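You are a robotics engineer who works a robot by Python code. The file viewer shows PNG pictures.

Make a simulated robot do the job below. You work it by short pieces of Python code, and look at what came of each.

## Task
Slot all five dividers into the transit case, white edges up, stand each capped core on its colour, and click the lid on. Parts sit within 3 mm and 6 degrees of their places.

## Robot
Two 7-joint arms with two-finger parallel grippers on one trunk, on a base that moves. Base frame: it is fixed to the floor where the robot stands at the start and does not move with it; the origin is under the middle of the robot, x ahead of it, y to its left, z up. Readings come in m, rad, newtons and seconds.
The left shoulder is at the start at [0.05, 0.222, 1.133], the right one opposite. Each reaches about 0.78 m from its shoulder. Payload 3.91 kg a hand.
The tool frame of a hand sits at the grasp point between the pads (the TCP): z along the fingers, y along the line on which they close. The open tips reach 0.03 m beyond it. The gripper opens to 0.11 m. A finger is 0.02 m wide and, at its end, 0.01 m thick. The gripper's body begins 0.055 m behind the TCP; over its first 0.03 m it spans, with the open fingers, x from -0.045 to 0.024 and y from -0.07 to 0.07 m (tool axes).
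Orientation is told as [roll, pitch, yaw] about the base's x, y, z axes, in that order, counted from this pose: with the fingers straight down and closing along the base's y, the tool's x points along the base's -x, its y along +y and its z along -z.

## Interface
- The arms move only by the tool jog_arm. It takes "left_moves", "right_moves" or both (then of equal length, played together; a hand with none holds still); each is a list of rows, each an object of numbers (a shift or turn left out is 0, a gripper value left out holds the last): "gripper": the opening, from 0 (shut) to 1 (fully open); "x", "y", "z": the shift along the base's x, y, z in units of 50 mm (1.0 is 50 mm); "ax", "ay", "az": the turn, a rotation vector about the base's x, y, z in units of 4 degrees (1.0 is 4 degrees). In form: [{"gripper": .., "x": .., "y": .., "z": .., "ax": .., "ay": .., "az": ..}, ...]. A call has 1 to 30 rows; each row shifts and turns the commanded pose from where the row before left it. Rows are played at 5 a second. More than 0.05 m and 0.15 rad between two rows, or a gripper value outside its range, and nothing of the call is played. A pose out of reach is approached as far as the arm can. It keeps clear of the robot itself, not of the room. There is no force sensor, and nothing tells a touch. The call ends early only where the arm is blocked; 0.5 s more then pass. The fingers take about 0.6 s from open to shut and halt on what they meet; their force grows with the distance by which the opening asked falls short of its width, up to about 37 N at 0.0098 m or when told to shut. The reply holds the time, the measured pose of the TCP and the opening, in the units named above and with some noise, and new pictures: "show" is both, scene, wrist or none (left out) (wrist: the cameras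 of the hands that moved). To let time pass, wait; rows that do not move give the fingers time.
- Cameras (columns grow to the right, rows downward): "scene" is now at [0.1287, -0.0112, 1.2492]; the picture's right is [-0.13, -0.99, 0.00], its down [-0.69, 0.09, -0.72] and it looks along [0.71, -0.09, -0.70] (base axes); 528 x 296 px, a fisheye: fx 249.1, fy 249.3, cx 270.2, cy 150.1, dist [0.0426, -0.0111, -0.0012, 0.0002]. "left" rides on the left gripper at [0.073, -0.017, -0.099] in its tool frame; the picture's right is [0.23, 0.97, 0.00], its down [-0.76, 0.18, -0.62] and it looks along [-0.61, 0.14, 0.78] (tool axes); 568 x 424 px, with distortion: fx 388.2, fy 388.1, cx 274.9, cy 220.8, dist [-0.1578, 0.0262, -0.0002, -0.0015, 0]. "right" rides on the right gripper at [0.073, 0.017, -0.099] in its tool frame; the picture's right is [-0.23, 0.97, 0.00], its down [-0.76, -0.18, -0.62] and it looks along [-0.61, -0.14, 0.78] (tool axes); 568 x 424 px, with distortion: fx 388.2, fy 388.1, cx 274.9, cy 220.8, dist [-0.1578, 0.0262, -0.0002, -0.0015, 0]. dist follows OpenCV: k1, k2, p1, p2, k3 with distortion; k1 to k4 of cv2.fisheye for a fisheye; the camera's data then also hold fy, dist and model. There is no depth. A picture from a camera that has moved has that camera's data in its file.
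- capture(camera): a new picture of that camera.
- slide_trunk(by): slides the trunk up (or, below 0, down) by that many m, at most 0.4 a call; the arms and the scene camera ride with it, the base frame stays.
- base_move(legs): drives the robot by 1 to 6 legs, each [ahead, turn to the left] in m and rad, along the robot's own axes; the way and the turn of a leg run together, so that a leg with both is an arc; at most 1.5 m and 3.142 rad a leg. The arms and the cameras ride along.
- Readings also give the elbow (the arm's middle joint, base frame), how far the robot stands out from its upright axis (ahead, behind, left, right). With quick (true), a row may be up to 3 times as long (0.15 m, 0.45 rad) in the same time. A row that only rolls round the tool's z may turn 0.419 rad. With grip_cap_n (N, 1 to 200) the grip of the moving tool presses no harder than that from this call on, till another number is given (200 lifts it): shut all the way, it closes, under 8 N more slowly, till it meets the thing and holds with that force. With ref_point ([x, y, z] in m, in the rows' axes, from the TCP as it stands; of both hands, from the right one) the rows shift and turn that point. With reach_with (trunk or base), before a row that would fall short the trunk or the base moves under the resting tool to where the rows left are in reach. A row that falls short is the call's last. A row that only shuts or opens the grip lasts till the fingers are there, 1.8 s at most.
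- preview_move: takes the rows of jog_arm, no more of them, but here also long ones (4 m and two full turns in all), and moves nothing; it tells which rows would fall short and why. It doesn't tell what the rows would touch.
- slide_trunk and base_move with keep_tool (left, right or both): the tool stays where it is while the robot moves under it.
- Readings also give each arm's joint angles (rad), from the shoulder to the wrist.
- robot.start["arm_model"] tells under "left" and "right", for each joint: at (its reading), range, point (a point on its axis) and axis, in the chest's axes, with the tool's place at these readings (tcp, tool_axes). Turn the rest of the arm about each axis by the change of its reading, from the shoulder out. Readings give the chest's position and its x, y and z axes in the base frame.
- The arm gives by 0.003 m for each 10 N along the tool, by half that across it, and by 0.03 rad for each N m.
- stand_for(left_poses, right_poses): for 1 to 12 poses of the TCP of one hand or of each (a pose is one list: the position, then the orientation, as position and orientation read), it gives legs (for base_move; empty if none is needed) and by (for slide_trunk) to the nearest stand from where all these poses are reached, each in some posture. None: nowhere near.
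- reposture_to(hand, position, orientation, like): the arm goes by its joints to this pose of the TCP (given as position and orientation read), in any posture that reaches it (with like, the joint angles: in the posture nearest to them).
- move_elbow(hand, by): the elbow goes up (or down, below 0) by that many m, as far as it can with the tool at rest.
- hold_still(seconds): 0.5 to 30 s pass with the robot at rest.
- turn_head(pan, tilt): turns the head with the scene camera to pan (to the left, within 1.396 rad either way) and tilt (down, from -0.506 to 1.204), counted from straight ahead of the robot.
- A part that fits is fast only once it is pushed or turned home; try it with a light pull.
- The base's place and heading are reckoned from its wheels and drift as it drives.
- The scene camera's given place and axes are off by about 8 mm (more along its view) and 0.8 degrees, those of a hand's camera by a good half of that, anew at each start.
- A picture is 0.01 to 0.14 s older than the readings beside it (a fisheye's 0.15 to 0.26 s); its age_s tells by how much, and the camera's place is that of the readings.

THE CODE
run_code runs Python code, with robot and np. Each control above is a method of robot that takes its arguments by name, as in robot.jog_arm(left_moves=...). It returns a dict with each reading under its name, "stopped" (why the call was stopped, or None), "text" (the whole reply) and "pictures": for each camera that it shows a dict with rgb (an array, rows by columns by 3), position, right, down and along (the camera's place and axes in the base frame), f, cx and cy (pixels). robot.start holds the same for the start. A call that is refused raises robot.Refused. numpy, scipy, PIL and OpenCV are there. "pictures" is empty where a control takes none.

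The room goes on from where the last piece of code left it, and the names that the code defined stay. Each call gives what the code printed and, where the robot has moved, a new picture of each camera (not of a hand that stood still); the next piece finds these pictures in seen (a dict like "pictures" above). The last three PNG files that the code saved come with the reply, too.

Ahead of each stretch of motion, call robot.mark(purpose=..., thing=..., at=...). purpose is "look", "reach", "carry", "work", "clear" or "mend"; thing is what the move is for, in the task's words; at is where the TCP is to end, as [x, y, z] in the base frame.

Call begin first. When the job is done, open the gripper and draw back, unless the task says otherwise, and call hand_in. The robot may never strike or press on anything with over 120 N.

Request:
begin()

```text
The code runs in /workdir/runs/start0.
time_s: 0.0
left_position: [0.4713, 0.1331, 1.1298]
left_orientation: [-0.001, -0.002, 0.001]
left_finger_gap: 0.1099
left_joint angles: [2.012, 0.511, -1.607, 1.429, -1.211, 1.798, -2.187]
left_elbow: [0.2943, 0.3491, 1.2496]
right_position: [0.3498, -0.2005, 1.1039]
right_orientation: [0.0, 0.001, -0.001]
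right_finger_gap: 0.11
right_joint angles: [1.684, 0.874, -1.117, 2.037, -1.237, 2.011, -1.887]
right_elbow: [0.2542, -0.4379, 1.1645]
trunk travel left (down, up): [-0.375, 0.107]
robot x, y, heading: [0.0002, 0.0008, -0.001]
stands out: [0.518, 0.293, 0.413, 0.507]
chest position: [0.0012, -0.0003, 1.1327]
chest axes: [[1.0, 0.0, 0.0], [0.0, 1.0, 0.0], [0.0, 0.0, 1.0]]
head pan, tilt: [-0.126, 0.773]
at 0 s; pictures: scene, right, left
```

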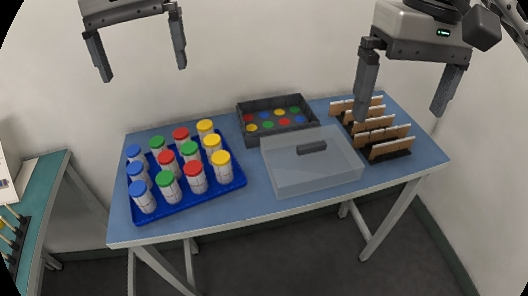

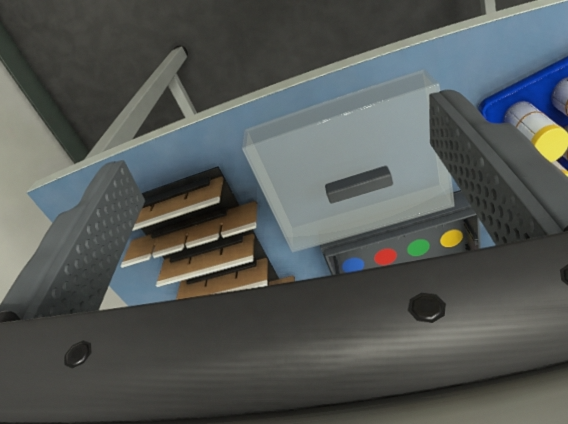

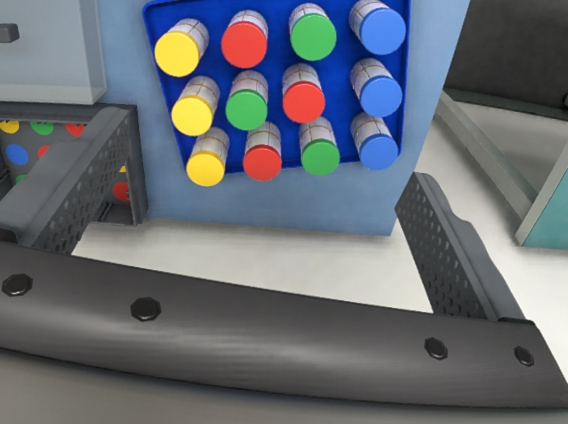

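```python
import cv2, json, os
from PIL import Image
S=robot.start
print(S.keys())
print(S['text'])
print(S['arm_model'])
for k,p in S['pictures'].items():
    print(k,{a:(b if a!='rgb' else b.shape) for a,b in p.items()})
def save(img,name,s=3,box=None):
    if box is not None:
        x0,y0,x1,y1=box; img=img[y0:y1,x0:x1]
    Image.fromarray(cv2.resize(np.ascontiguousarray(img),None,fx=s,fy=s,interpolation=cv2.INTER_CUBIC)).save(name)
save(S['pictures']['scene']['rgb'],'a.png',4,(100,70,470,260))
save(S['pictures']['right']['rgb'],'b.png',3,(0,40,568,320))
save(S['pictures']['left']['rgb'],'c.png',3,(0,0,568,280))
print(os.listdir('.'))
```

```text
dict_keys(['stopped', 'text', 'time_s', 'left_position', 'left_orientation', 'left_finger_gap', 'left_joint angles', 'left_elbow', 'right_position', 'right_orientation', 'right_finger_gap', 'right_joint angles', 'right_elbow', 'trunk travel left (down, up)', 'robot x, y, heading', 'stands out', 'chest position', 'chest axes', 'head pan, tilt', 'pictures', 'arm_model'])
time_s: 0.0
left_position: [0.4713, 0.1331, 1.1298]
left_orientation: [-0.001, -0.002, 0.001]
left_finger_gap: 0.1099
left_joint angles: [2.012, 0.511, -1.607, 1.429, -1.211, 1.798, -2.187]
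left_elbow: [0.2943, 0.3491, 1.2496]
right_position: [0.3498, -0.2005, 1.1039]
right_orientation: [0.0, 0.001, -0.001]
right_finger_gap: 0.11
right_joint angles: [1.684, 0.874, -1.117, 2.037, -1.237, 2.011, -1.887]
right_elbow: [0.2542, -0.4379, 1.1645]
trunk travel left (down, up): [-0.375, 0.107]
robot x, y, heading: [0.0002, 0.0008, -0.001]
stands out: [0.518, 0.293, 0.413, 0.507]
chest position: [0.0012, -0.0003, 1.1327]
chest axes: [[1.0, 0.0, 0.0], [0.0, 1.0, 0.0], [0.0, 0.0, 1.0]]
head pan, tilt: [-0.126, 0.773]
{'left': {'at': [2.01219, 0.51086, -1.60727, 1.43012, -1.21039, 1.79839, -2.18725], 'range': [[-1.15192, 2.96706], [-0.40143, 2.56563], [-2.56563, 2.56563], [0.03491, 2.51327], [-2.86234, 2.86234], [-2.00713, 2.00713], [-3.00197, 3.00197]], 'point': [[0.05, 0.1578, 0.0], [0.05, 0.2222, 0.0], [0.1204, 0.2659, 0.0333], [0.2939, 0.3503, 0.1144], [0.3601, 0.2892, 0.1421], [0.4705, 0.1336, 0.1864], [0.4705, 0.1336, 0.1314]], 'axis': [[0.0, -1.0, 0.0], [-0.4272, 0.0, 0.9042], [-0.7887, -0.4889, -0.3726], [0.4108, 0.0319, -0.9112], [-0.5634, 0.7946, -0.2262], [0.8156, 0.5786, 0.0009], [-0.0011, -0.0001, 1.0]], 'slides': [False, False, False, False, False, False, False], 'tcp': [0.4707, 0.1336, -0.0036], 'tool_axes': [[-1.0, -0.0006, -0.0011], [-0.0006, 1.0, 0.0001], [0.0011, 0.0001, -1.0]]}, 'right': {'at': [1.68442, 0.87441, -1.11771, 2.03662, -1.23831, 2.00992, -1.8874], 'range': [[-1.15192, 2.96706], [-0.40143, 2.56563], [-2.56563, 2.56563], [0.03491, 2.51327], [-2.86234, 2.86234], [-2.00713, 2.00713], [-3.00197, 3.00197]], 'point': [[0.05, -0.1578, 0.0], [0.05, -0.2222, 0.0], [0.1069, -0.2907, 0.0065], [0.2524, -0.439, 0.0319], [0.2955, -0.3683, 0.077], [0.3506, -0.1999, 0.1604], [0.3506, -0.1999, 0.1054]], 'axis': [[0.0, -1.0, 0.0], [0.1133, 0.0, -0.9936], [0.6374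, -0.7671, 0.0727], [-0.4355, -0.2808, 0.8552], [0.2817, 0.8599, 0.4258], [-0.9503, 0.3113, 0.0], [0.0002, 0.0006, -1.0]], 'slides': [False, False, False, False, False, False, False], 'tcp': [0.3507, -0.1998, -0.0296], 'tool_axes': [[-1.0, 0.0, -0.0002], [0.0, 1.0, 0.0006], [0.0002, 0.0006, -1.0]]}}
scene {'position': array([ 0.1287, -0.0112,  1.2492]), 'right': array([-0.1251, -0.9921,  0.    ]), 'down': array([-0.6932,  0.0874, -0.7155]), 'along': array([ 0.7098, -0.0895, -0.6987]), 'f': 249.1, 'cx': 270.2, 'cy': 150.1, 'fy': 249.3, 'dist': array([ 0.0426, -0.0111, -0.0012,  0.0002]), 'model': 'fisheye', 'age_s': 0.241, 'rgb': (296, 528, 3)}
right {'position': array([ 0.2778, -0.1817,  1.2013]), 'right': array([0.2272, 0.9739, 0.001 ]), 'down': array([ 0.7615, -0.1783,  0.6232]), 'along': array([ 0.6071, -0.1409, -0.7821]), 'f': 388.2, 'cx': 274.9, 'cy': 220.8, 'fy': 388.1, 'dist': array([-0.1578,  0.0262, -0.0002, -0.0015,  0.    ]), 'model': 'radial', 'age_s': 0.022, 'rgb': (424, 568, 3)}
left {'position': array([0.3971, 0.1177, 1.228 ]), 'right': array([-0.2281,  0.9736, -0.0014]), 'down': array([0.76  , 0.1789, 0.6248]), 'along': array([ 0.6086,  0.1414, -0.7809]), 'f': 388.2, 'cx': 274.9, 'cy': 220.8, 'fy': 388.1, 'dist': array([-0.1578,  0.0262, -0.0002, -0.0015,  0.    ]), 'model': 'radial', 'age_s': 0.039, 'rgb': (424, 568, 3)}
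['now.json', '.link', '.new', 'a.png', '.mark', 'c.png', '.shown', 'printed.txt', 'pics', 'b.png']
at 0 s; pictures: a.png, b.png, c.png
```

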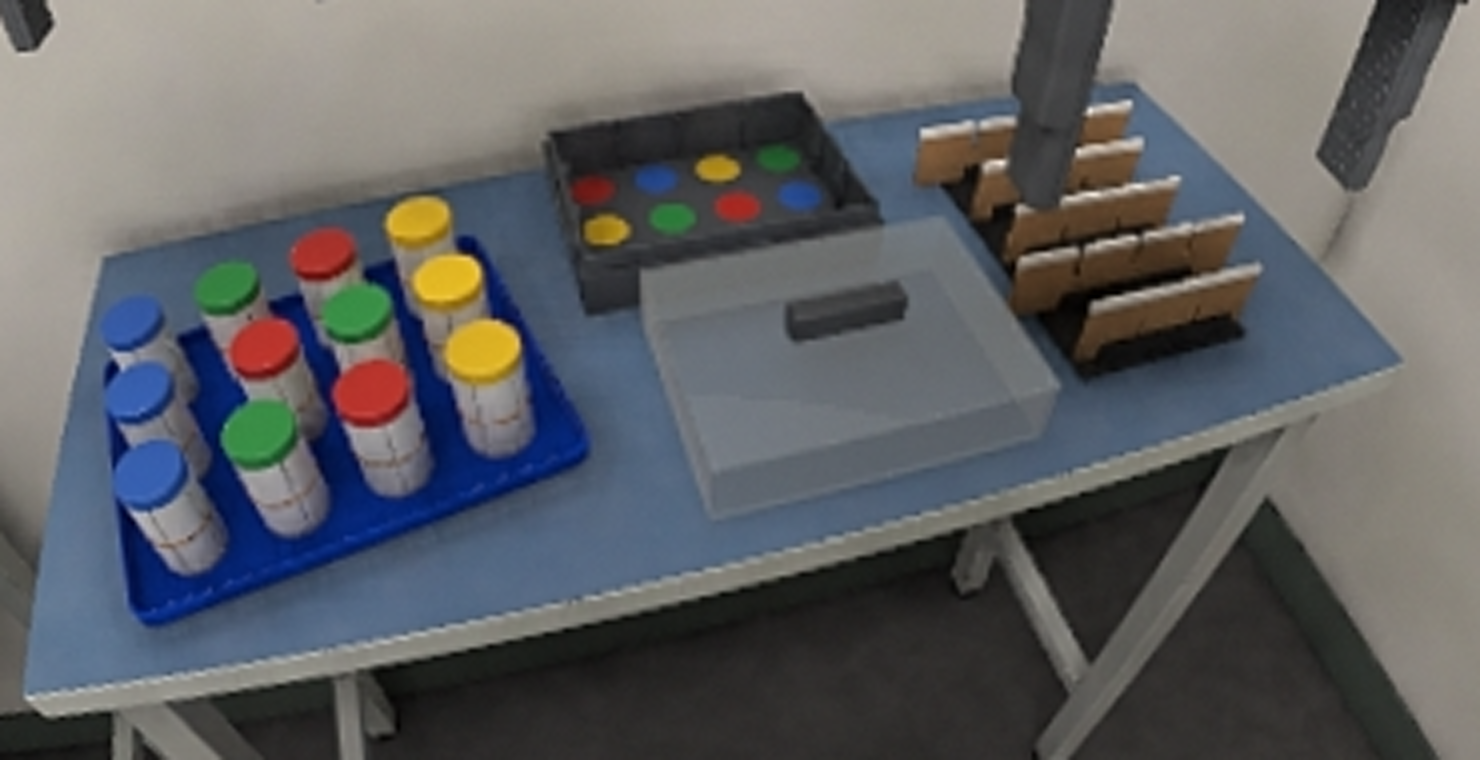

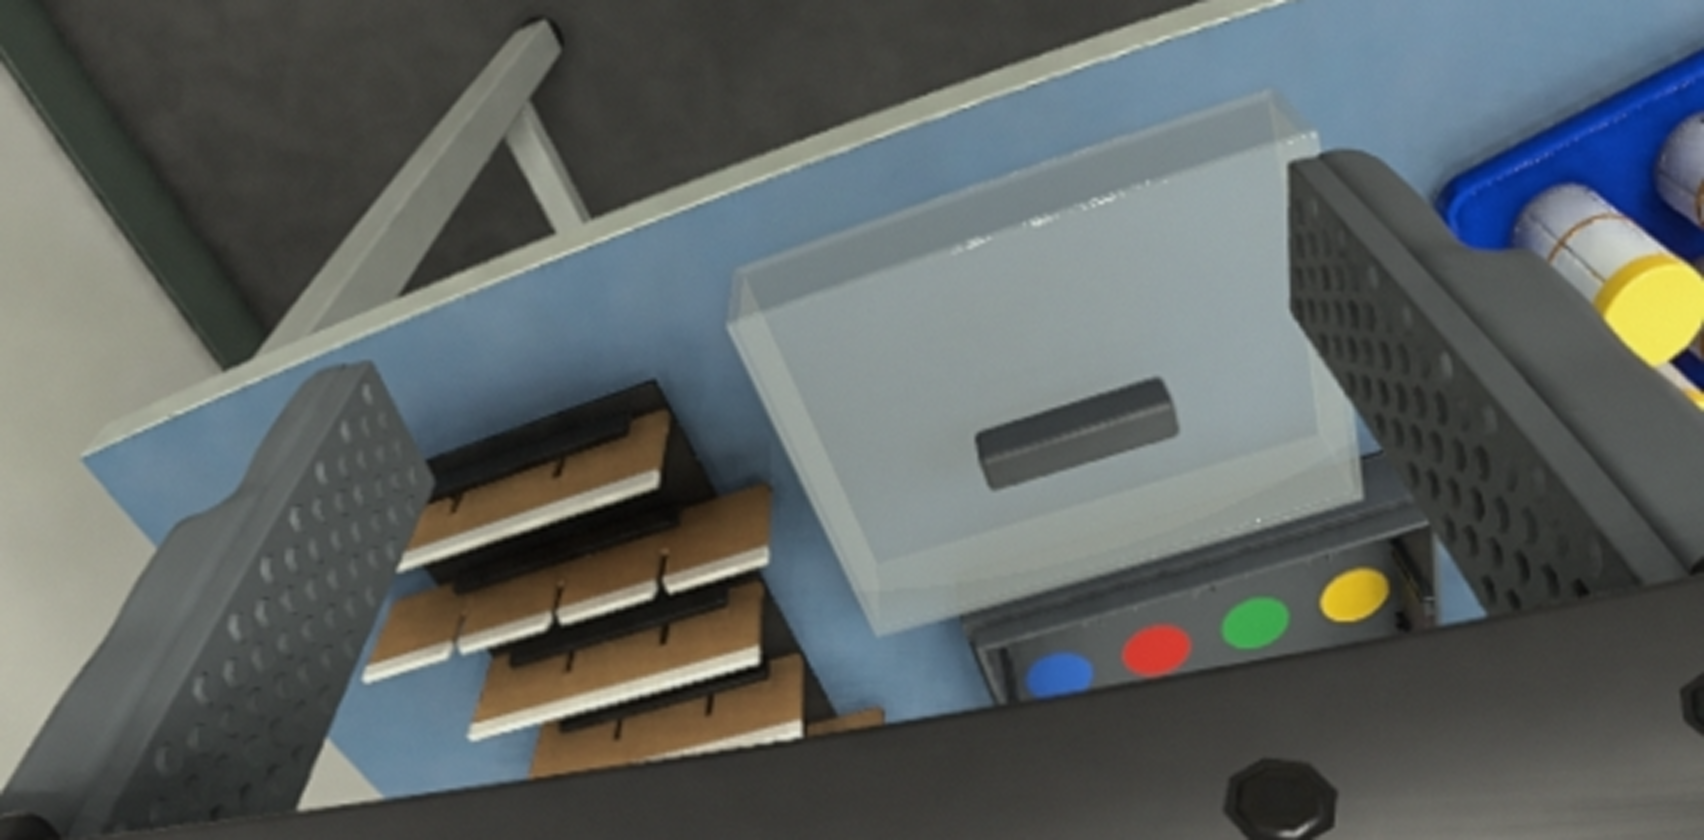

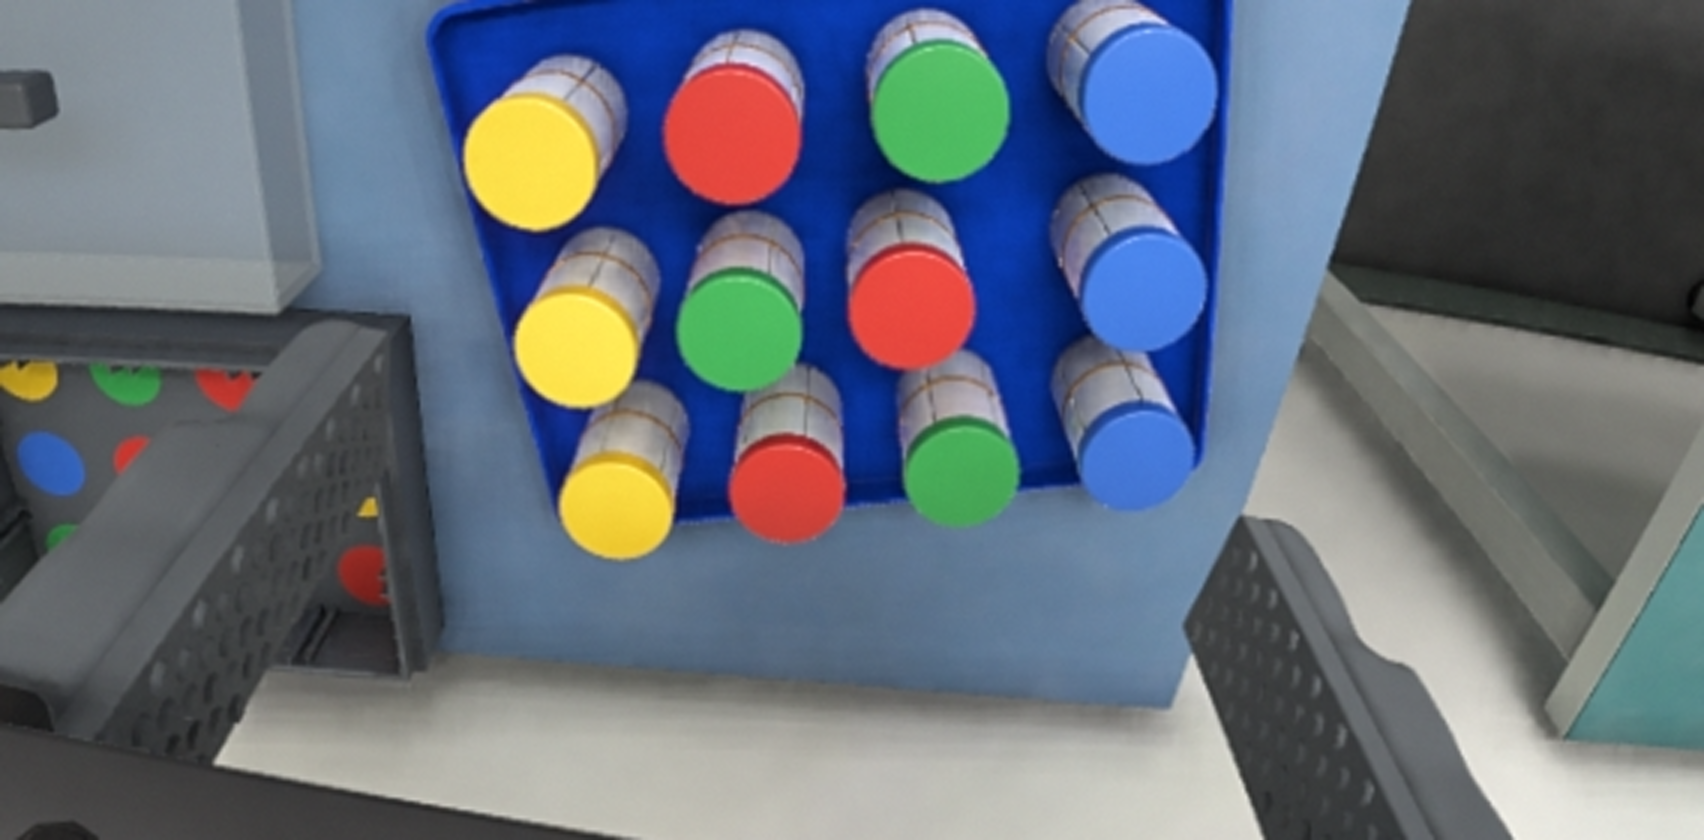

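```python
from scipy.spatial.transform import Rotation as Rot
from scipy.optimize import least_squares
np.set_printoptions(precision=4,suppress=True,linewidth=160)
def Kof(p): return np.array([[p['f'],0,p['cx']],[0,p.get('fy',p['f']),p['cy']],[0,0,1.]])
def Rof(p): return np.array([p['right'],p['down'],p['along']]).T
def rays(p,uv):
    uv=np.array(uv,float).reshape(-1,1,2)
    if p['model']=='fisheye':
        n=cv2.fisheye.undistortPoints(uv,Kof(p),np.array(p['dist'],float))
    else:
        n=cv2.undistortPointsIter(uv,Kof(p),np.array(p['dist'],float),None,None,(3,50,1e-9))
    n=n.reshape(-1,2); d=np.c_[n,np.ones(len(n))]@Rof(p).T
    return d/np.linalg.norm(d,axis=1)[:,None]
def proj(p,X):
    X=np.array(X,float).reshape(-1,3); c=(X-p['position'])@Rof(p)
    if p['model']=='fisheye':
        r=np.hypot(c[:,0],c[:,1]); th=np.arctan2(r,c[:,2]); k=p['dist']
        td=th*(1+k[0]*th**2+k[1]*th**4+k[2]*th**6+k[3]*th**8)
        x=c[:,0]/r*td; y=c[:,1]/r*td
    else:
        a=c[:,0]/c[:,2]; b=c[:,1]/c[:,2]; k=p['dist']; r2=a*a+b*b
        g=1+k[0]*r2+k[1]*r2*r2
        x=a*g+2*k[2]*a*b+k[3]*(r2+2*a*a); y=b*g+k[2]*(r2+2*b*b)+2*k[3]*a*b
    return np.c_[x*p['f']+p['cx'],y*p['fy']+p['cy']]
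def onz(p,uv,z):
    d=rays(p,uv); t=(z-p['position'][2])/d[:,2]
    return p['position']+d*t[:,None]
def tri(obs):
    A=np.zeros((3,3));b=np.zeros(3)
    for p,uv in obs:
        d=rays(p,uv)[0]; M=np.eye(3)-np.outer(d,d); A+=M; b+=M@p['position']
    X=np.linalg.solve(A,b)
    return X,[np.round(proj(p,X)[0]-uv,1) for p,uv in obs]
P0=S['pictures']
def sc(x,y): return np.array([(x+.5)/4-.5+100,(y+.5)/4-.5+70])
def rr(x,y): return np.array([(x+.5)/3-.5,(y+.5)/3-.5+40])
def ll(x,y): return np.array([(x+.5)/3-.5,(y+.5)/3-.5])
s,r,l=P0['scene'],P0['right'],P0['left']
caps=[('Y',(484,350),(530,162)),('R',(372,391),(732,135)),('G',(260,431),(940,111)),('B',(150,472),(1148,95)),
('Y',(448,280),(577,349)),('G',(357,311),(738,330)),('R',(264,346),(912,309)),('B',(139,391),(1143,290)),
('Y',(419,220),(617,508)),('R',(323,253),(787,491)),('G',(227,286),(960,475)),('B',(133,321),(1136,458))]
for c,a,b in caps: print(c,*tri([(s,sc(*a)),(l,ll(*b))]))
print('spots')
for a,b in [((605,230),(1355,594)),((672,217),(1255,622)),((737,206),(1156,650)),((799,195),(1059,677))]:
    print(*tri([(s,sc(*a)),(r,rr(*b))]))
print('table corners')
print(*tri([(s,sc(1403,362)),(r,rr(84,460))]))
print(*tri([(s,sc(104,258)),(l,ll(1172,708))]))
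print('lid')
print(*tri([(s,sc(1058,383)),(r,rr(728,325))]))
print(*tri([(s,sc(1040,435)),(r,rr(735,270))]))
print(*tri([(s,sc(712,518)),(r,rr(1270,90))]))
print(*tri([(s,sc(708,473)),(r,rr(1316,134))]))
print(*tri([(s,sc(640,270)),(r,rr(1362,498)),(l,ll(277,312))]))
print(*tri([(s,sc(944,216)),(r,rr(878,635))]))
print('div')
print(*tri([(s,sc(1092,303)),(r,rr(658,487))]))
print(*tri([(s,sc(1018,258)),(r,rr(768,562))]))
print(*tri([(s,sc(1243,214)),(r,rr(365,682))]))
print(*tri([(s,sc(1179,177)),(r,rr(470,740))]))
```

```text
Y [0.5098 0.0498 0.8654] [array([-0.4,  0.3]), array([-1. ,  0.4])]
R [0.4888 0.1097 0.8637] [array([-0.,  0.]), array([-0.,  0.])]
G [0.4673 0.1693 0.8633] [array([ 0.2, -0.1]), array([ 0.4, -0.1])]
B [0.4468 0.2298 0.8606] [array([ 0.4, -0.1]), array([ 0.9, -0.1])]
Y [0.5676 0.0717 0.8674] [array([-0.3,  0.2]), array([-0.8,  0.3])]
G [0.549  0.1236 0.8672] [array([ 0.1, -0. ]), array([ 0.1, -0. ])]
R [0.5299 0.1775 0.8645] [array([ 0.1, -0. ]), array([ 0.3, -0.1])]
B [0.5055 0.2508 0.8618] [array([ 0.5, -0.1]), array([ 1.1, -0.1])]
Y [0.6246 0.0928 0.8696] [array([-0.3,  0.2]), array([-0.7,  0.3])]
R [0.6047 0.1519 0.8674] [array([ 0.1, -0. ]), array([ 0.2, -0.1])]
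G [0.5848 0.2111 0.8656] [array([ 0.4, -0.1]), array([ 0.9, -0.2])]
B [0.5647 0.2714 0.8624] [array([ 0.4, -0.1]), array([ 0.9, -0.1])]
spots
[ 0.655  -0.0252  0.8231] [array([0.2, 0.4]), array([0.4, 0.7])]
[ 0.6589 -0.0717  0.826 ] [array([0.3, 0.6]), array([0.6, 1. ])]
[ 0.6638 -0.1174  0.8275] [array([0.2, 0.5]), array([0.6, 1. ])]
[ 0.6691 -0.1624  0.8289] [array([0.3, 0.6]), array([0.7, 1.1])]
table corners
[ 0.4444 -0.5246  0.8452] [array([-1.4, -0.4]), array([-3.5, -0.9])]
[0.7284 0.3767 0.7871] [array([ 0.4, -0.1]), array([ 0.8, -0.1])]
lid
[ 0.4395 -0.2507  0.8736] [array([-0.,  0.]), array([-0., -0.])]
[ 0.4403 -0.2521  0.83  ] [array([-0.3, -0.2]), array([-0.6, -0.5])]
[ 0.4193 -0.063   0.8199] [array([-0.2, -0.2]), array([-0.4, -0.4])]
[ 0.4221 -0.0604  0.8561] [array([-0.3, -0.4]), array([-0.7, -0.8])]
[ 0.5811 -0.0383  0.8488] [array([-1.7,  0.8]), array([-1.6,  3. ]), array([-1.8, -2.1])]
[ 0.5784 -0.2306  0.8769] [array([0.1, 0.2]), array([0.3, 0.5])]
div
[ 0.4867 -0.2886  0.8841] [array([-0.3, -0.2]), array([-0.6, -0.6])]
[ 0.5309 -0.2612  0.8807] [array([0.2, 0.2]), array([0.4, 0.4])]
[ 0.5356 -0.4194  0.901 ] [array([-0.2, -0.2]), array([-0.6, -0.4])]
[ 0.5759 -0.3931  0.9003] [array([0.1, 0.1]), array([0.3, 0.3])]
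at 0 s; pictures: none, as the robot has not moved
```

```python
def adj(p,d):
    q=dict(p); R=Rof(p); 
    U,_,Vt=np.linalg.svd(R); R=U@Vt
    R2=R@Rot.from_rotvec(d[3:6]).as_matrix()
    q['position']=p['position']+R@d[:3]; q['right'],q['down'],q['along']=R2.T
    return q
pts=[]
for c,a,b in caps: pts.append(('cap',[('s',sc(*a)),('l',ll(*b))]))
for a,b in [((605,230),(1355,594)),((672,217),(1255,622)),((737,206),(1156,650)),((799,195),(1059,677))]:
    pts.append(('spot',[('s',sc(*a)),('r',rr(*b))]))
pts[0][1].append(('r',rr(1662,313)))
pts[14][1].append(('l',ll(141,461))); pts[15][1].append(('l',ll(51,463)))
pts.append(('tab',[('s',sc(1403,362)),('r',rr(84,460))]))
pts.append(('tab',[('s',sc(104,258)),('l',ll(1172,708))]))
pts.append(('tab',[('s',sc(1040,435)),('r',rr(735,270))]))
pts.append(('tab',[('s',sc(712,518)),('r',rr(1270,90))]))
pts.append(('lid',[('s',sc(1058,383)),('r',rr(728,325))]))
pts.append(('lid',[('s',sc(708,473)),('r',rr(1316,134))]))
pts.append(('lid',[('s',sc(640,270)),('r',rr(1362,498)),('l',ll(277,312))]))
pts.append(('lid',[('s',sc(944,216)),('r',rr(878,635))]))
for a,b in [((1092,303),(658,487)),((1018,258),(768,562)),((1243,214),(365,682)),((1179,177),(470,740))]:
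    pts.append(('div',[('s',sc(*a)),('r',rr(*b))]))
C0={'s':s,'r':r,'l':l}; G=['cap','spot','tab','lid','div']
X0=np.array([tri([(C0[k],uv) for k,uv in o])[0] for g,o in pts])
def res(v):
    C={k:adj(C0[k],v[6*i:6*i+6]) for i,k in enumerate('srl')}
    z=v[18:23]; XY=v[23:].reshape(-1,2); out=[]
    for (g,o),xy in zip(pts,XY):
        for k,uv in o: out+=list((proj(C[k],[*xy,z[G.index(g)]])[0]-uv)/0.5)
    out+=list(v[:6]/np.array([.005,.005,.008,.008,.008,.008]))+list(v[6:18]/np.array([.003,.003,.004,.005,.005,.005]*2))
    return np.array(out)
f=least_squares(res,np.r_[np.zeros(18),.865,.82,.81,.86,.87,X0[:,:2].ravel()],loss='soft_l1')
v=f.x; print(v[:18].reshape(3,6)); print(dict(zip(G,v[18:23]))); print(np.std(res(v)))
for (g,o),xy in zip(pts,v[23:].reshape(-1,2)): print(g,xy)
s1=adj(s,v[:6]); r1=adj(r,v[6:12]); l1=adj(l,v[12:18]); zt=v[20]
print('table',onz(s1,[sc(26,697),sc(1403,362),sc(1135,84),sc(104,258)],zt))
print('spots',onz(s1,[sc(592,189),sc(655,179),sc(717,168),sc(778,158)],v[19]))
print('div',onz(s1,[sc(1092,303),sc(1260,266),sc(1018,258),sc(1243,214),sc(1015,210),sc(1179,177),sc(982,167),sc(1143,140),sc(920,131),sc(1131,103)],v[22]))
print('legs',onz(s1,[(360/1,259),(342,216),(192,286)],0))
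```

```text
[[-0.0007 -0.0027  0.0047 -0.0107 -0.0061  0.0144]
 [-0.0011  0.0012  0.0047 -0.0006 -0.0054  0.0037]
 [ 0.0024 -0.0017 -0.0052 -0.0011  0.001  -0.0041]]
{'cap': np.float64(0.8712073342360376), 'spot': np.float64(0.8012272168845135), 'tab': np.float64(0.797177969477206), 'lid': np.float64(0.8415043727405831), 'div': np.float64(0.8490134208649822)}
0.659601742901478
cap [0.5039 0.0527]
cap [0.4832 0.1109]
cap [0.4619 0.1693]
cap [0.4411 0.2277]
cap [0.5626 0.0739]
cap [0.5442 0.1248]
cap [0.524  0.1778]
cap [0.4989 0.2486]
cap [0.6208 0.0949]
cap [0.5998 0.1531]
cap [0.5791 0.2111]
cap [0.5573 0.2694]
spot [ 0.6768 -0.0231]
spot [ 0.6831 -0.0712]
spot [ 0.6881 -0.1201]
spot [ 0.6969 -0.1658]
tab [ 0.4693 -0.5684]
tab [0.718  0.3732]
tab [ 0.4573 -0.2611]
tab [ 0.4315 -0.0601]
lid [ 0.4573 -0.2606]
lid [ 0.432  -0.0591]
lid [ 0.5849 -0.0394]
lid [ 0.6109 -0.2408]
div [ 0.5116 -0.3033]
div [ 0.5561 -0.2729]
div [ 0.5807 -0.4627]
div [ 0.6257 -0.4324]
table [[ 0.3505  0.3237  0.7972]
 [ 0.4676 -0.5683  0.7972]
 [ 0.8306 -0.5191  0.7972]
 [ 0.718   0.3729  0.7972]]
spots [[ 0.7264 -0.0154  0.8012]
 [ 0.7313 -0.0629  0.8012]
 [ 0.7382 -0.1109  0.8012]
 [ 0.7444 -0.1593  0.8012]]
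div [[ 0.5111 -0.3044  0.849 ]
 [ 0.5274 -0.4439  0.849 ]
 [ 0.5565 -0.2725  0.849 ]
 [ 0.5802 -0.4624  0.849 ]
 [ 0.6028 -0.2889  0.849 ]
 [ 0.6257 -0.4322  0.849 ]
 [ 0.6516 -0.2834  0.849 ]
 [ 0.6726 -0.426   0.849 ]
 [ 0.6993 -0.2529  0.849 ]
 [ 0.7228 -0.442   0.849 ]]
legs [[ 0.505  -0.518   0.    ]
 [ 0.7812 -0.4974  0.    ]
 [ 0.4818  0.355   0.    ]]
at 0 s; pictures: none, as the robot has not moved
```

```python
im=s['rgb'].astype(float)
im=(255*(im/255)**0.6).astype(np.uint8)
save(im,'a.png',3)
im=r['rgb'].astype(float)
im=(255*(im/255)**0.6).astype(np.uint8)
save(im,'b.png',2)
im=l['rgb'].astype(float)
im=(255*(im/255)**0.6).astype(np.uint8)
save(im,'c.png',2)
yaw0=np.radians(7.6)
print(robot.stand_for(left_poses=[[0.735,-0.015,0.885,0,0,0.9],[0.745,-0.16,0.885,0,0,0.9],[0.44,0.228,0.885,0,0,0.3],[0.44,0.228,0.98,0,0,0.3]],
 right_poses=[[0.71,-0.35,0.86,0,0,-1.44],[0.71,-0.09,0.86,0,0,-1.44],[0.68,-0.045,0.86,0,0,0.13],[0.52,-0.15,0.86,0,0,-1.44]]))
print(robot.stand_for(left_poses=[[0.735,-0.015,0.885,0,0,0.9],[0.735,-0.065,0.885,0,0,0.9],[0.44,0.228,0.885,0,0,0.3],[0.44,0.228,0.98,0,0,0.3]],
 right_poses=[[0.71,-0.35,0.86,0,0,-1.44],[0.71,-0.09,0.86,0,0,-1.44],[0.68,-0.045,0.86,0,0,0.13],[0.52,-0.15,0.86,0,0,-1.44]]))
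```

```text
{'stopped': None, 'text': 'legs: [[0.0, -0.588], [0.2704, 0.0], [0.0, 0.588]]\nby: 0.0', 'legs': [[0.0, -0.588], [0.2704, 0.0], [0.0, 0.588]], 'by': 0.0, 'pictures': {}}
{'stopped': None, 'text': 'legs: [[0.0, -0.588], [0.2704, 0.0], [0.0, 0.588]]\nby: 0.0', 'legs': [[0.0, -0.588], [0.2704, 0.0], [0.0, 0.588]], 'by': 0.0, 'pictures': {}}
at 0 s; pictures: scene, a.png, b.png, c.png
```

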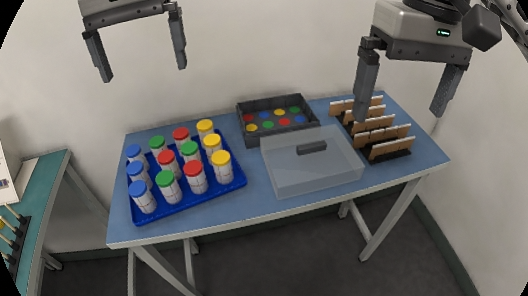

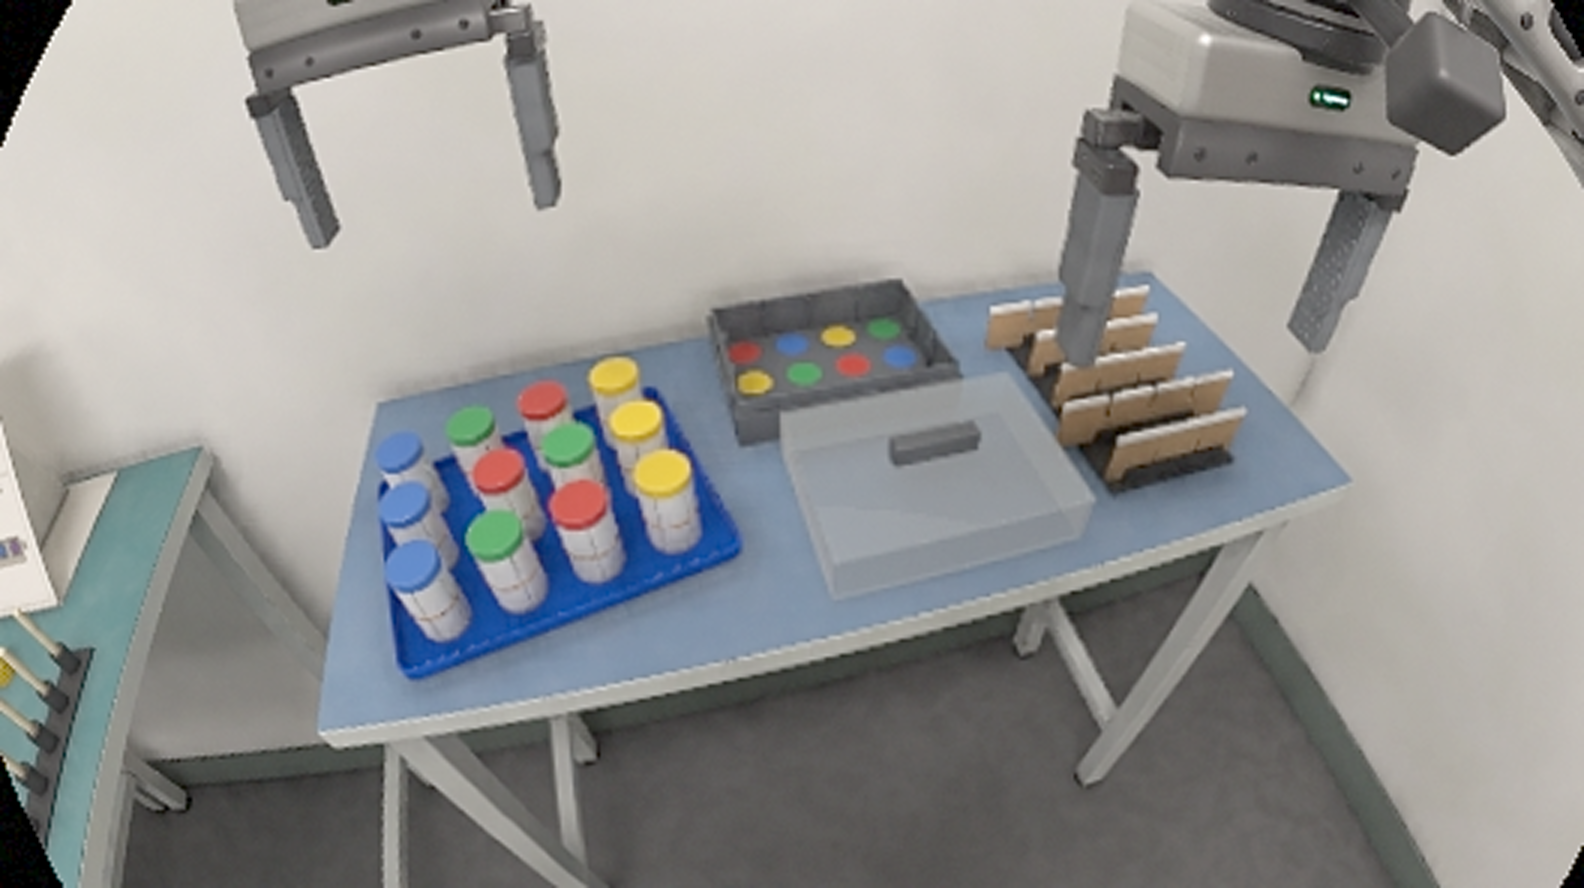

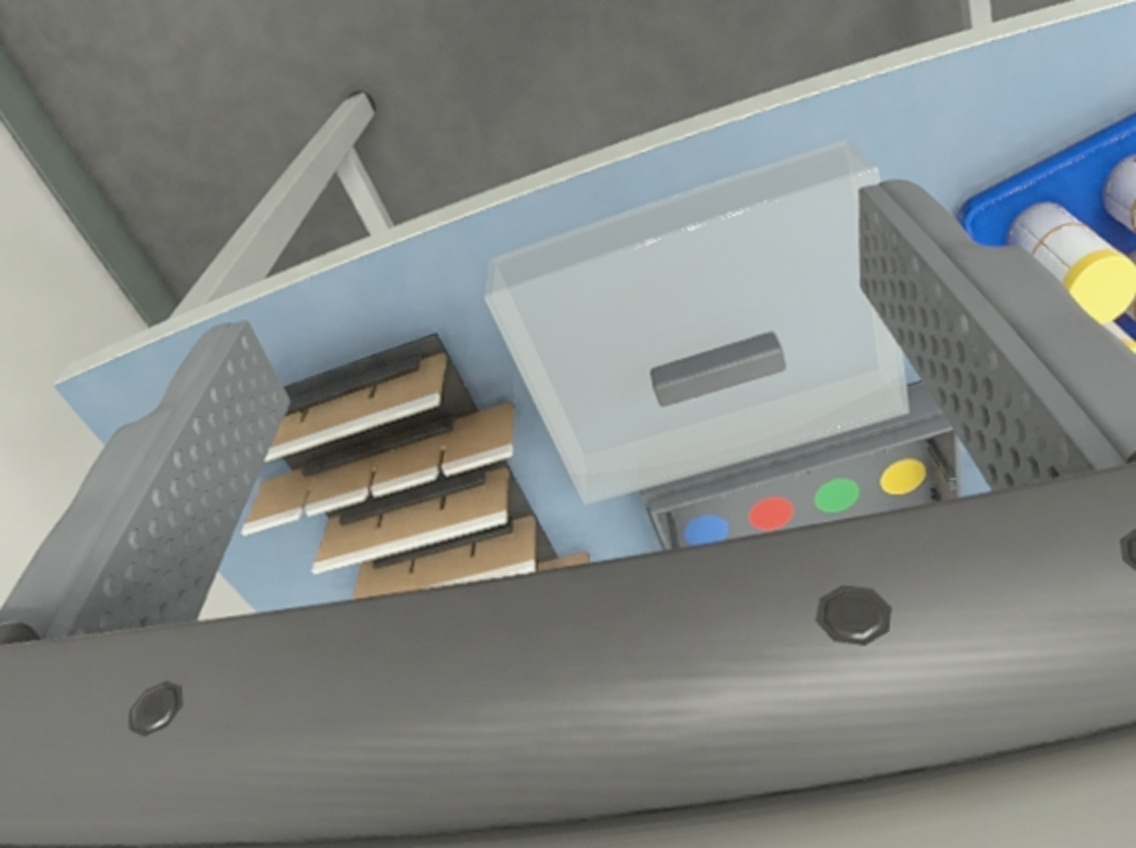

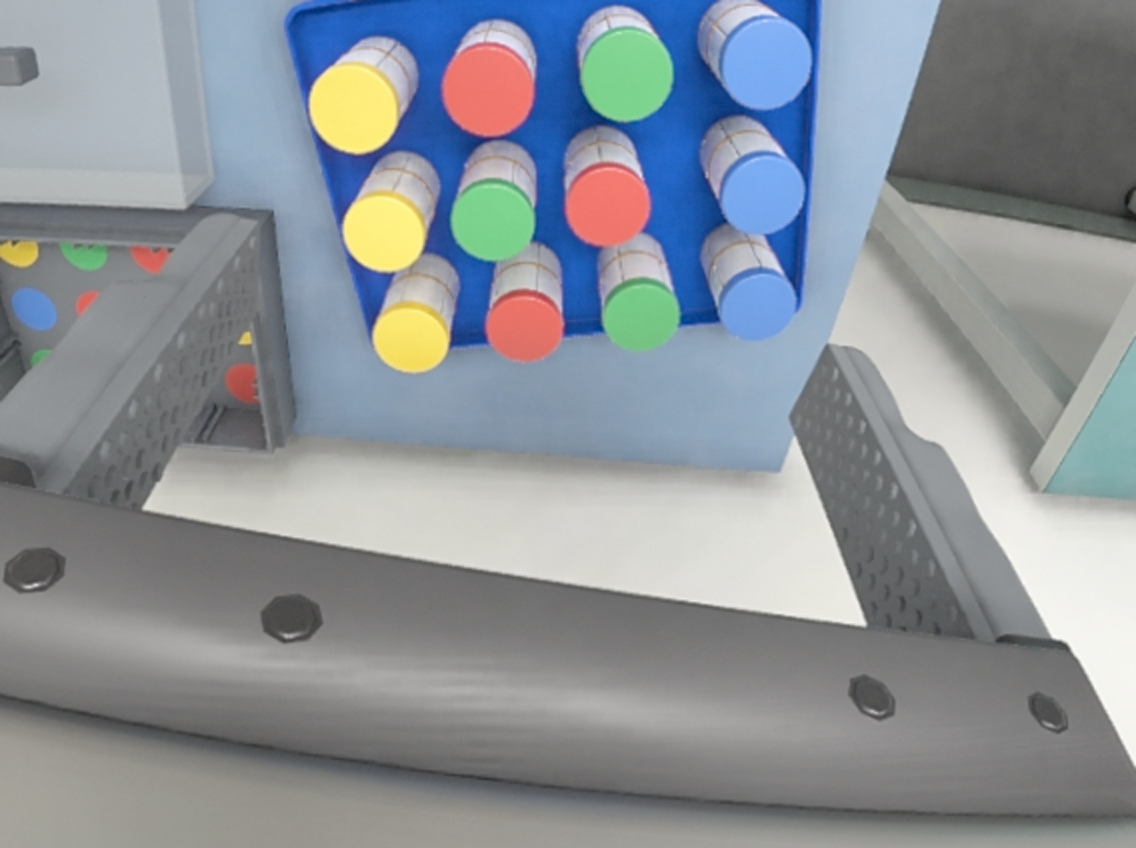

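```python
def s3(x,y): return np.array([(x+.5)/3-.5,(y+.5)/3-.5])
print('back wall foot',onz(s1,[s3(200,786),s3(350,774),s3(500,750),s3(700,714),s3(900,668),s3(1150,597)],0))
print('right wall foot',onz(s1,[s3(1232,612),s3(1320,742),s3(1405,886)],0))
print('left cam',onz(l1,[(950/2,187/2),(1100/2,211/2)],0))
print('right cam',onz(r1,[(15/2,65/2),(172/2,312/2)],0))
AM=S['arm_model']
def fk(h,q):
    m=AM[h]; R=np.eye(3); t=np.zeros(3); pts=[]
    for i in range(7):
        a=np.array(m['axis'][i]); a/=np.linalg.norm(a); p=np.array(m['point'][i])
        pts.append(R@p+t)
        Ri=Rot.from_rotvec(a*(q[i]-m['at'][i])).as_matrix(); ti=p-Ri@p
        t=R@ti+t; R=R@Ri
    return R@np.array(m['tcp'])+t, R@np.array(m['tool_axes']).T, np.array(pts)
for h in AM:
    p=np.array(AM[h]['point']); print(np.linalg.norm(p[3]-p[1]),np.linalg.norm(p[5]-p[3]))
    print([round(np.linalg.norm(fk(h,[0,0,0,e,0,0,0])[2][5]-p[1]*0-fk(h,[0,0,0,e,0,0,0])[2][1]),3) for e in (0.035,.2,.4,.6,1,1.5,2,2.5)])
```

```text
back wall foot [[ 0.6004  1.2037  0.    ]
 [ 0.6453  0.8227  0.    ]
 [ 0.6927  0.5085  0.    ]
 [ 0.7388  0.1311  0.    ]
 [ 0.7839 -0.2455  0.    ]
 [ 0.8471 -0.7997  0.    ]]
right wall foot [[ 0.7707 -0.9735  0.    ]
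 [ 0.4398 -1.0306  0.    ]
 [ 0.1039 -1.0834  0.    ]]
left cam [[0.6571 0.8752 0.    ]
 [0.6084 1.1794 0.    ]]
right cam [[ 0.2868 -1.0419  0.    ]
 [ 0.7601 -1.0023  0.    ]]
0.2983021622449291 0.28867014047178485
[np.float64(0.586), np.float64(0.587), np.float64(0.582), np.float64(0.571), np.float64(0.533), np.float64(0.456), np.float64(0.35), np.float64(0.223)]
0.29830455913378195 0.28865948797848306
[np.float64(0.586), np.float64(0.587), np.float64(0.582), np.float64(0.571), np.float64(0.533), np.float64(0.456), np.float64(0.35), np.float64(0.223)]
at 0 s; pictures: none, as the robot has not moved
```

```python
R0=np.diag([-1.,1,-1])
def Rtool(yaw,tilt=0):
    # tilt>0: hand leans back to its camera's side, fingers point ahead
    return Rot.from_euler('z',yaw).as_matrix()@Rot.from_euler('y',-tilt).as_matrix()@R0
def rpy_of(R): return Rot.from_matrix(R@R0.T).as_euler('xyz')
def R_of(rpy): return Rot.from_euler('xyz',rpy).as_matrix()@R0
cc=np.array([0.687,-0.094]); Rc=Rot.from_euler('z',yaw0).as_matrix()[:2,:2]
def cw(x,y,z): return np.r_[cc+Rc@[x,y],z]
capxy=v[23:].reshape(-1,2)[:12]
d2r=np.radians
Lp=[(np.r_[c,z],Rtool(yaw0-d2r(45),d2r(20))) for c in capxy for z in (.88,.96)]+[(cw(x,y,z),Rtool(yaw0-d2r(45),d2r(20))) for x in(-.048,.048) for y in (-.072,.072) for z in (.88,.96)]
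Rp=[(cw(x,y,z),Rtool(yaw0-d2r(90))) for x,y in [(-.01,-.254),(-.203,-.255),(.024,0),(-.172,-.034)] for z in (.86,.94)]+[(cw(0,y,z),Rtool(yaw0)) for y in (-.048,.048) for z in (.86,.94)]
best=[]
for hd in np.radians([-20,-15,-10,-5,0,7.6]):
    b=[]
    for bx in np.arange(.1,.26,.01):
        for by in np.arange(-.25,.05,.01):
            Rb=Rot.from_euler('z',hd).as_matrix()
            sl=np.array([bx,by,1.133])+Rb@[.05,.222,0]; sr=np.array([bx,by,1.133])+Rb@[.05,-.222,0]
            dl=[np.linalg.norm(p-R[:,2]*.19-sl) for p,R in Lp]; dr=[np.linalg.norm(p-R[:,2]*.19-sr) for p,R in Rp]
            m=min(.587-max(dl+dr),min(dl+dr)-.223)
            b.append((round(m,3),round(bx,2),round(by,2),np.round([min(dl),max(dl),min(dr),max(dr)],3)))
    b.sort(key=lambda a:-a[0]); print(np.degrees(hd),b[0])
```

```text
-20.0 (np.float64(-0.052), np.float64(0.14), np.float64(-0.07), array([0.171, 0.498, 0.416, 0.639]))
-14.999999999999998 (np.float64(-0.038), np.float64(0.14), np.float64(-0.08), array([0.186, 0.513, 0.394, 0.625]))
-10.0 (np.float64(-0.022), np.float64(0.12), np.float64(-0.03), array([0.202, 0.575, 0.405, 0.609]))
-5.0 (np.float64(-0.006), np.float64(0.12), np.float64(-0.04), array([0.22 , 0.589, 0.385, 0.593]))
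0.0 (np.float64(0.012), np.float64(0.15), np.float64(-0.12), array([0.236, 0.545, 0.321, 0.575]))
7.6 (np.float64(0.033), np.float64(0.16), np.float64(-0.15), array([0.262, 0.554, 0.281, 0.551]))
at 0 s; pictures: none, as the robot has not moved
```

```python
robot.mark(purpose='reach',thing='dividers',at=[0.55,-0.30,1.10])
o=robot.base_move(legs=[[0,-0.753],[0.219,0],[0,0.886]])
print(o['text'])
```

```text
time_s: 6.1
left_position: [0.6157, 0.0316, 1.1291]
left_orientation: [0.001, -0.002, 0.117]
left_finger_gap: 0.1099
left_joint angles: [2.011, 0.511, -1.606, 1.433, -1.211, 1.798, -2.185]
left_elbow: [0.4178, 0.2293, 1.2473]
right_position: [0.5351, -0.3136, 1.1037]
right_orientation: [0.001, 0.001, 0.117]
right_finger_gap: 0.11
right_joint angles: [1.684, 0.873, -1.117, 2.035, -1.239, 2.011, -1.888]
right_elbow: [0.4671, -0.5618, 1.1664]
trunk travel left (down, up): [-0.375, 0.107]
robot x, y, heading: [0.1616, -0.155, 0.114]
stands out: [0.518, 0.293, 0.413, 0.508]
chest position: [0.1628, -0.1543, 1.1321]
chest axes: [[0.9933, 0.1157, 0.0], [-0.1157, 0.9933, 0.0003], [0.0, -0.0003, 1.0]]
head pan, tilt: [-0.126, 0.773]
at 6 s; pictures: scene, right, left
```

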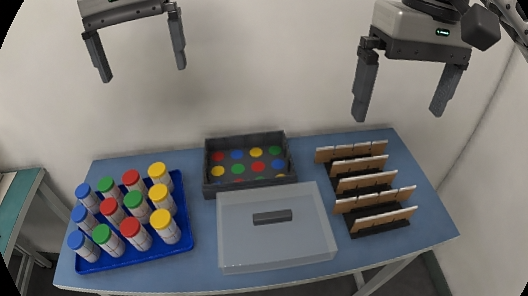

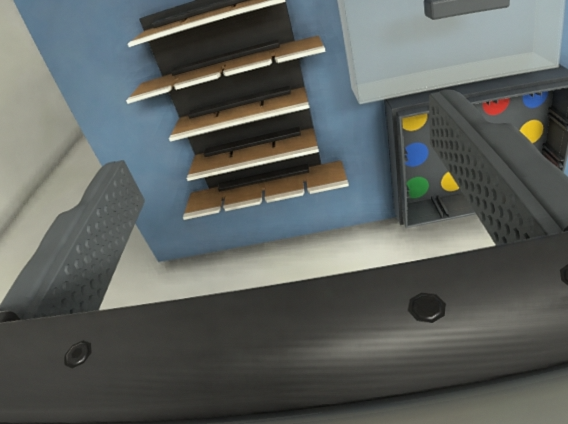

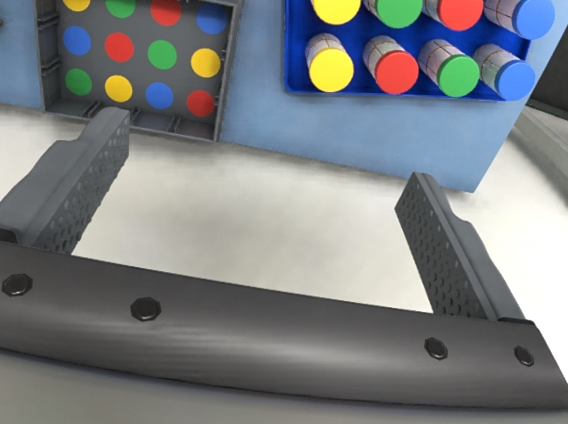

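```python
o=robot.capture(camera='left'); print(o.keys()); print(o['text'])
SN={}
def snap(cam,name=None,n=8):
    ims=[];ps=[];Rs=[];tp=[];tR=[];g=[]
    for i in range(n):
        o=robot.capture(camera=cam); p=o['pictures'][cam]
        ims.append(p['rgb'].astype(np.float32)); ps.append(p['position']); Rs.append(Rof(p))
        if cam!='scene' and cam+'_position' in o:
            tp.append(o[cam+'_position']); tR.append(R_of(o[cam+'_orientation'])); g.append(o[cam+'_finger_gap'])
    q=dict(p); q['img']=np.mean(ims,0); q['rgb']=q['img'].round().astype(np.uint8); q['position']=np.mean(ps,0)
    U,_,Vt=np.linalg.svd(np.mean(Rs,0)); q['right'],q['down'],q['along']=(U@Vt).T
    q['cam']=cam; q['sd']=np.std(ps,0); q['noise']=np.std(ims,0).mean()
    if tp:
        q['tp']=np.mean(tp,0); U,_,Vt=np.linalg.svd(np.mean(tR,0)); q['tR']=U@Vt; q['gap']=np.mean(g)
    if name: SN[name]=q
    return q
for c in ('scene','left','right'):
    q=snap(c,c[0]+'1'); print(c,q['position'],q['sd'],q['noise'],q.get('tp'))
def gam(im,g=0.6): return (255*(np.clip(im,0,255)/255.)**g).astype(np.uint8)
save(gam(SN['l1']['img']),'a.png',6,(20,0,260,160))
save(gam(SN['r1']['img']),'b.png',4,(110,0,568,270))
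save(gam(SN['s1']['img'],.8),'c.png',4,(40,100,470,296))
```

```text
dict_keys(['stopped', 'text', 'taken', 'pictures'])
taken
scene [ 0.2923 -0.1509  1.2492] [0. 0. 0.] 0.6881281 None
left [0.5451 0.0057 1.227 ] [0. 0. 0.] 5.6217647 None
right [ 0.4604 -0.3028  1.2009] [0. 0. 0.] 3.0443552 None
at 6 s; pictures: a.png, b.png, c.png
```

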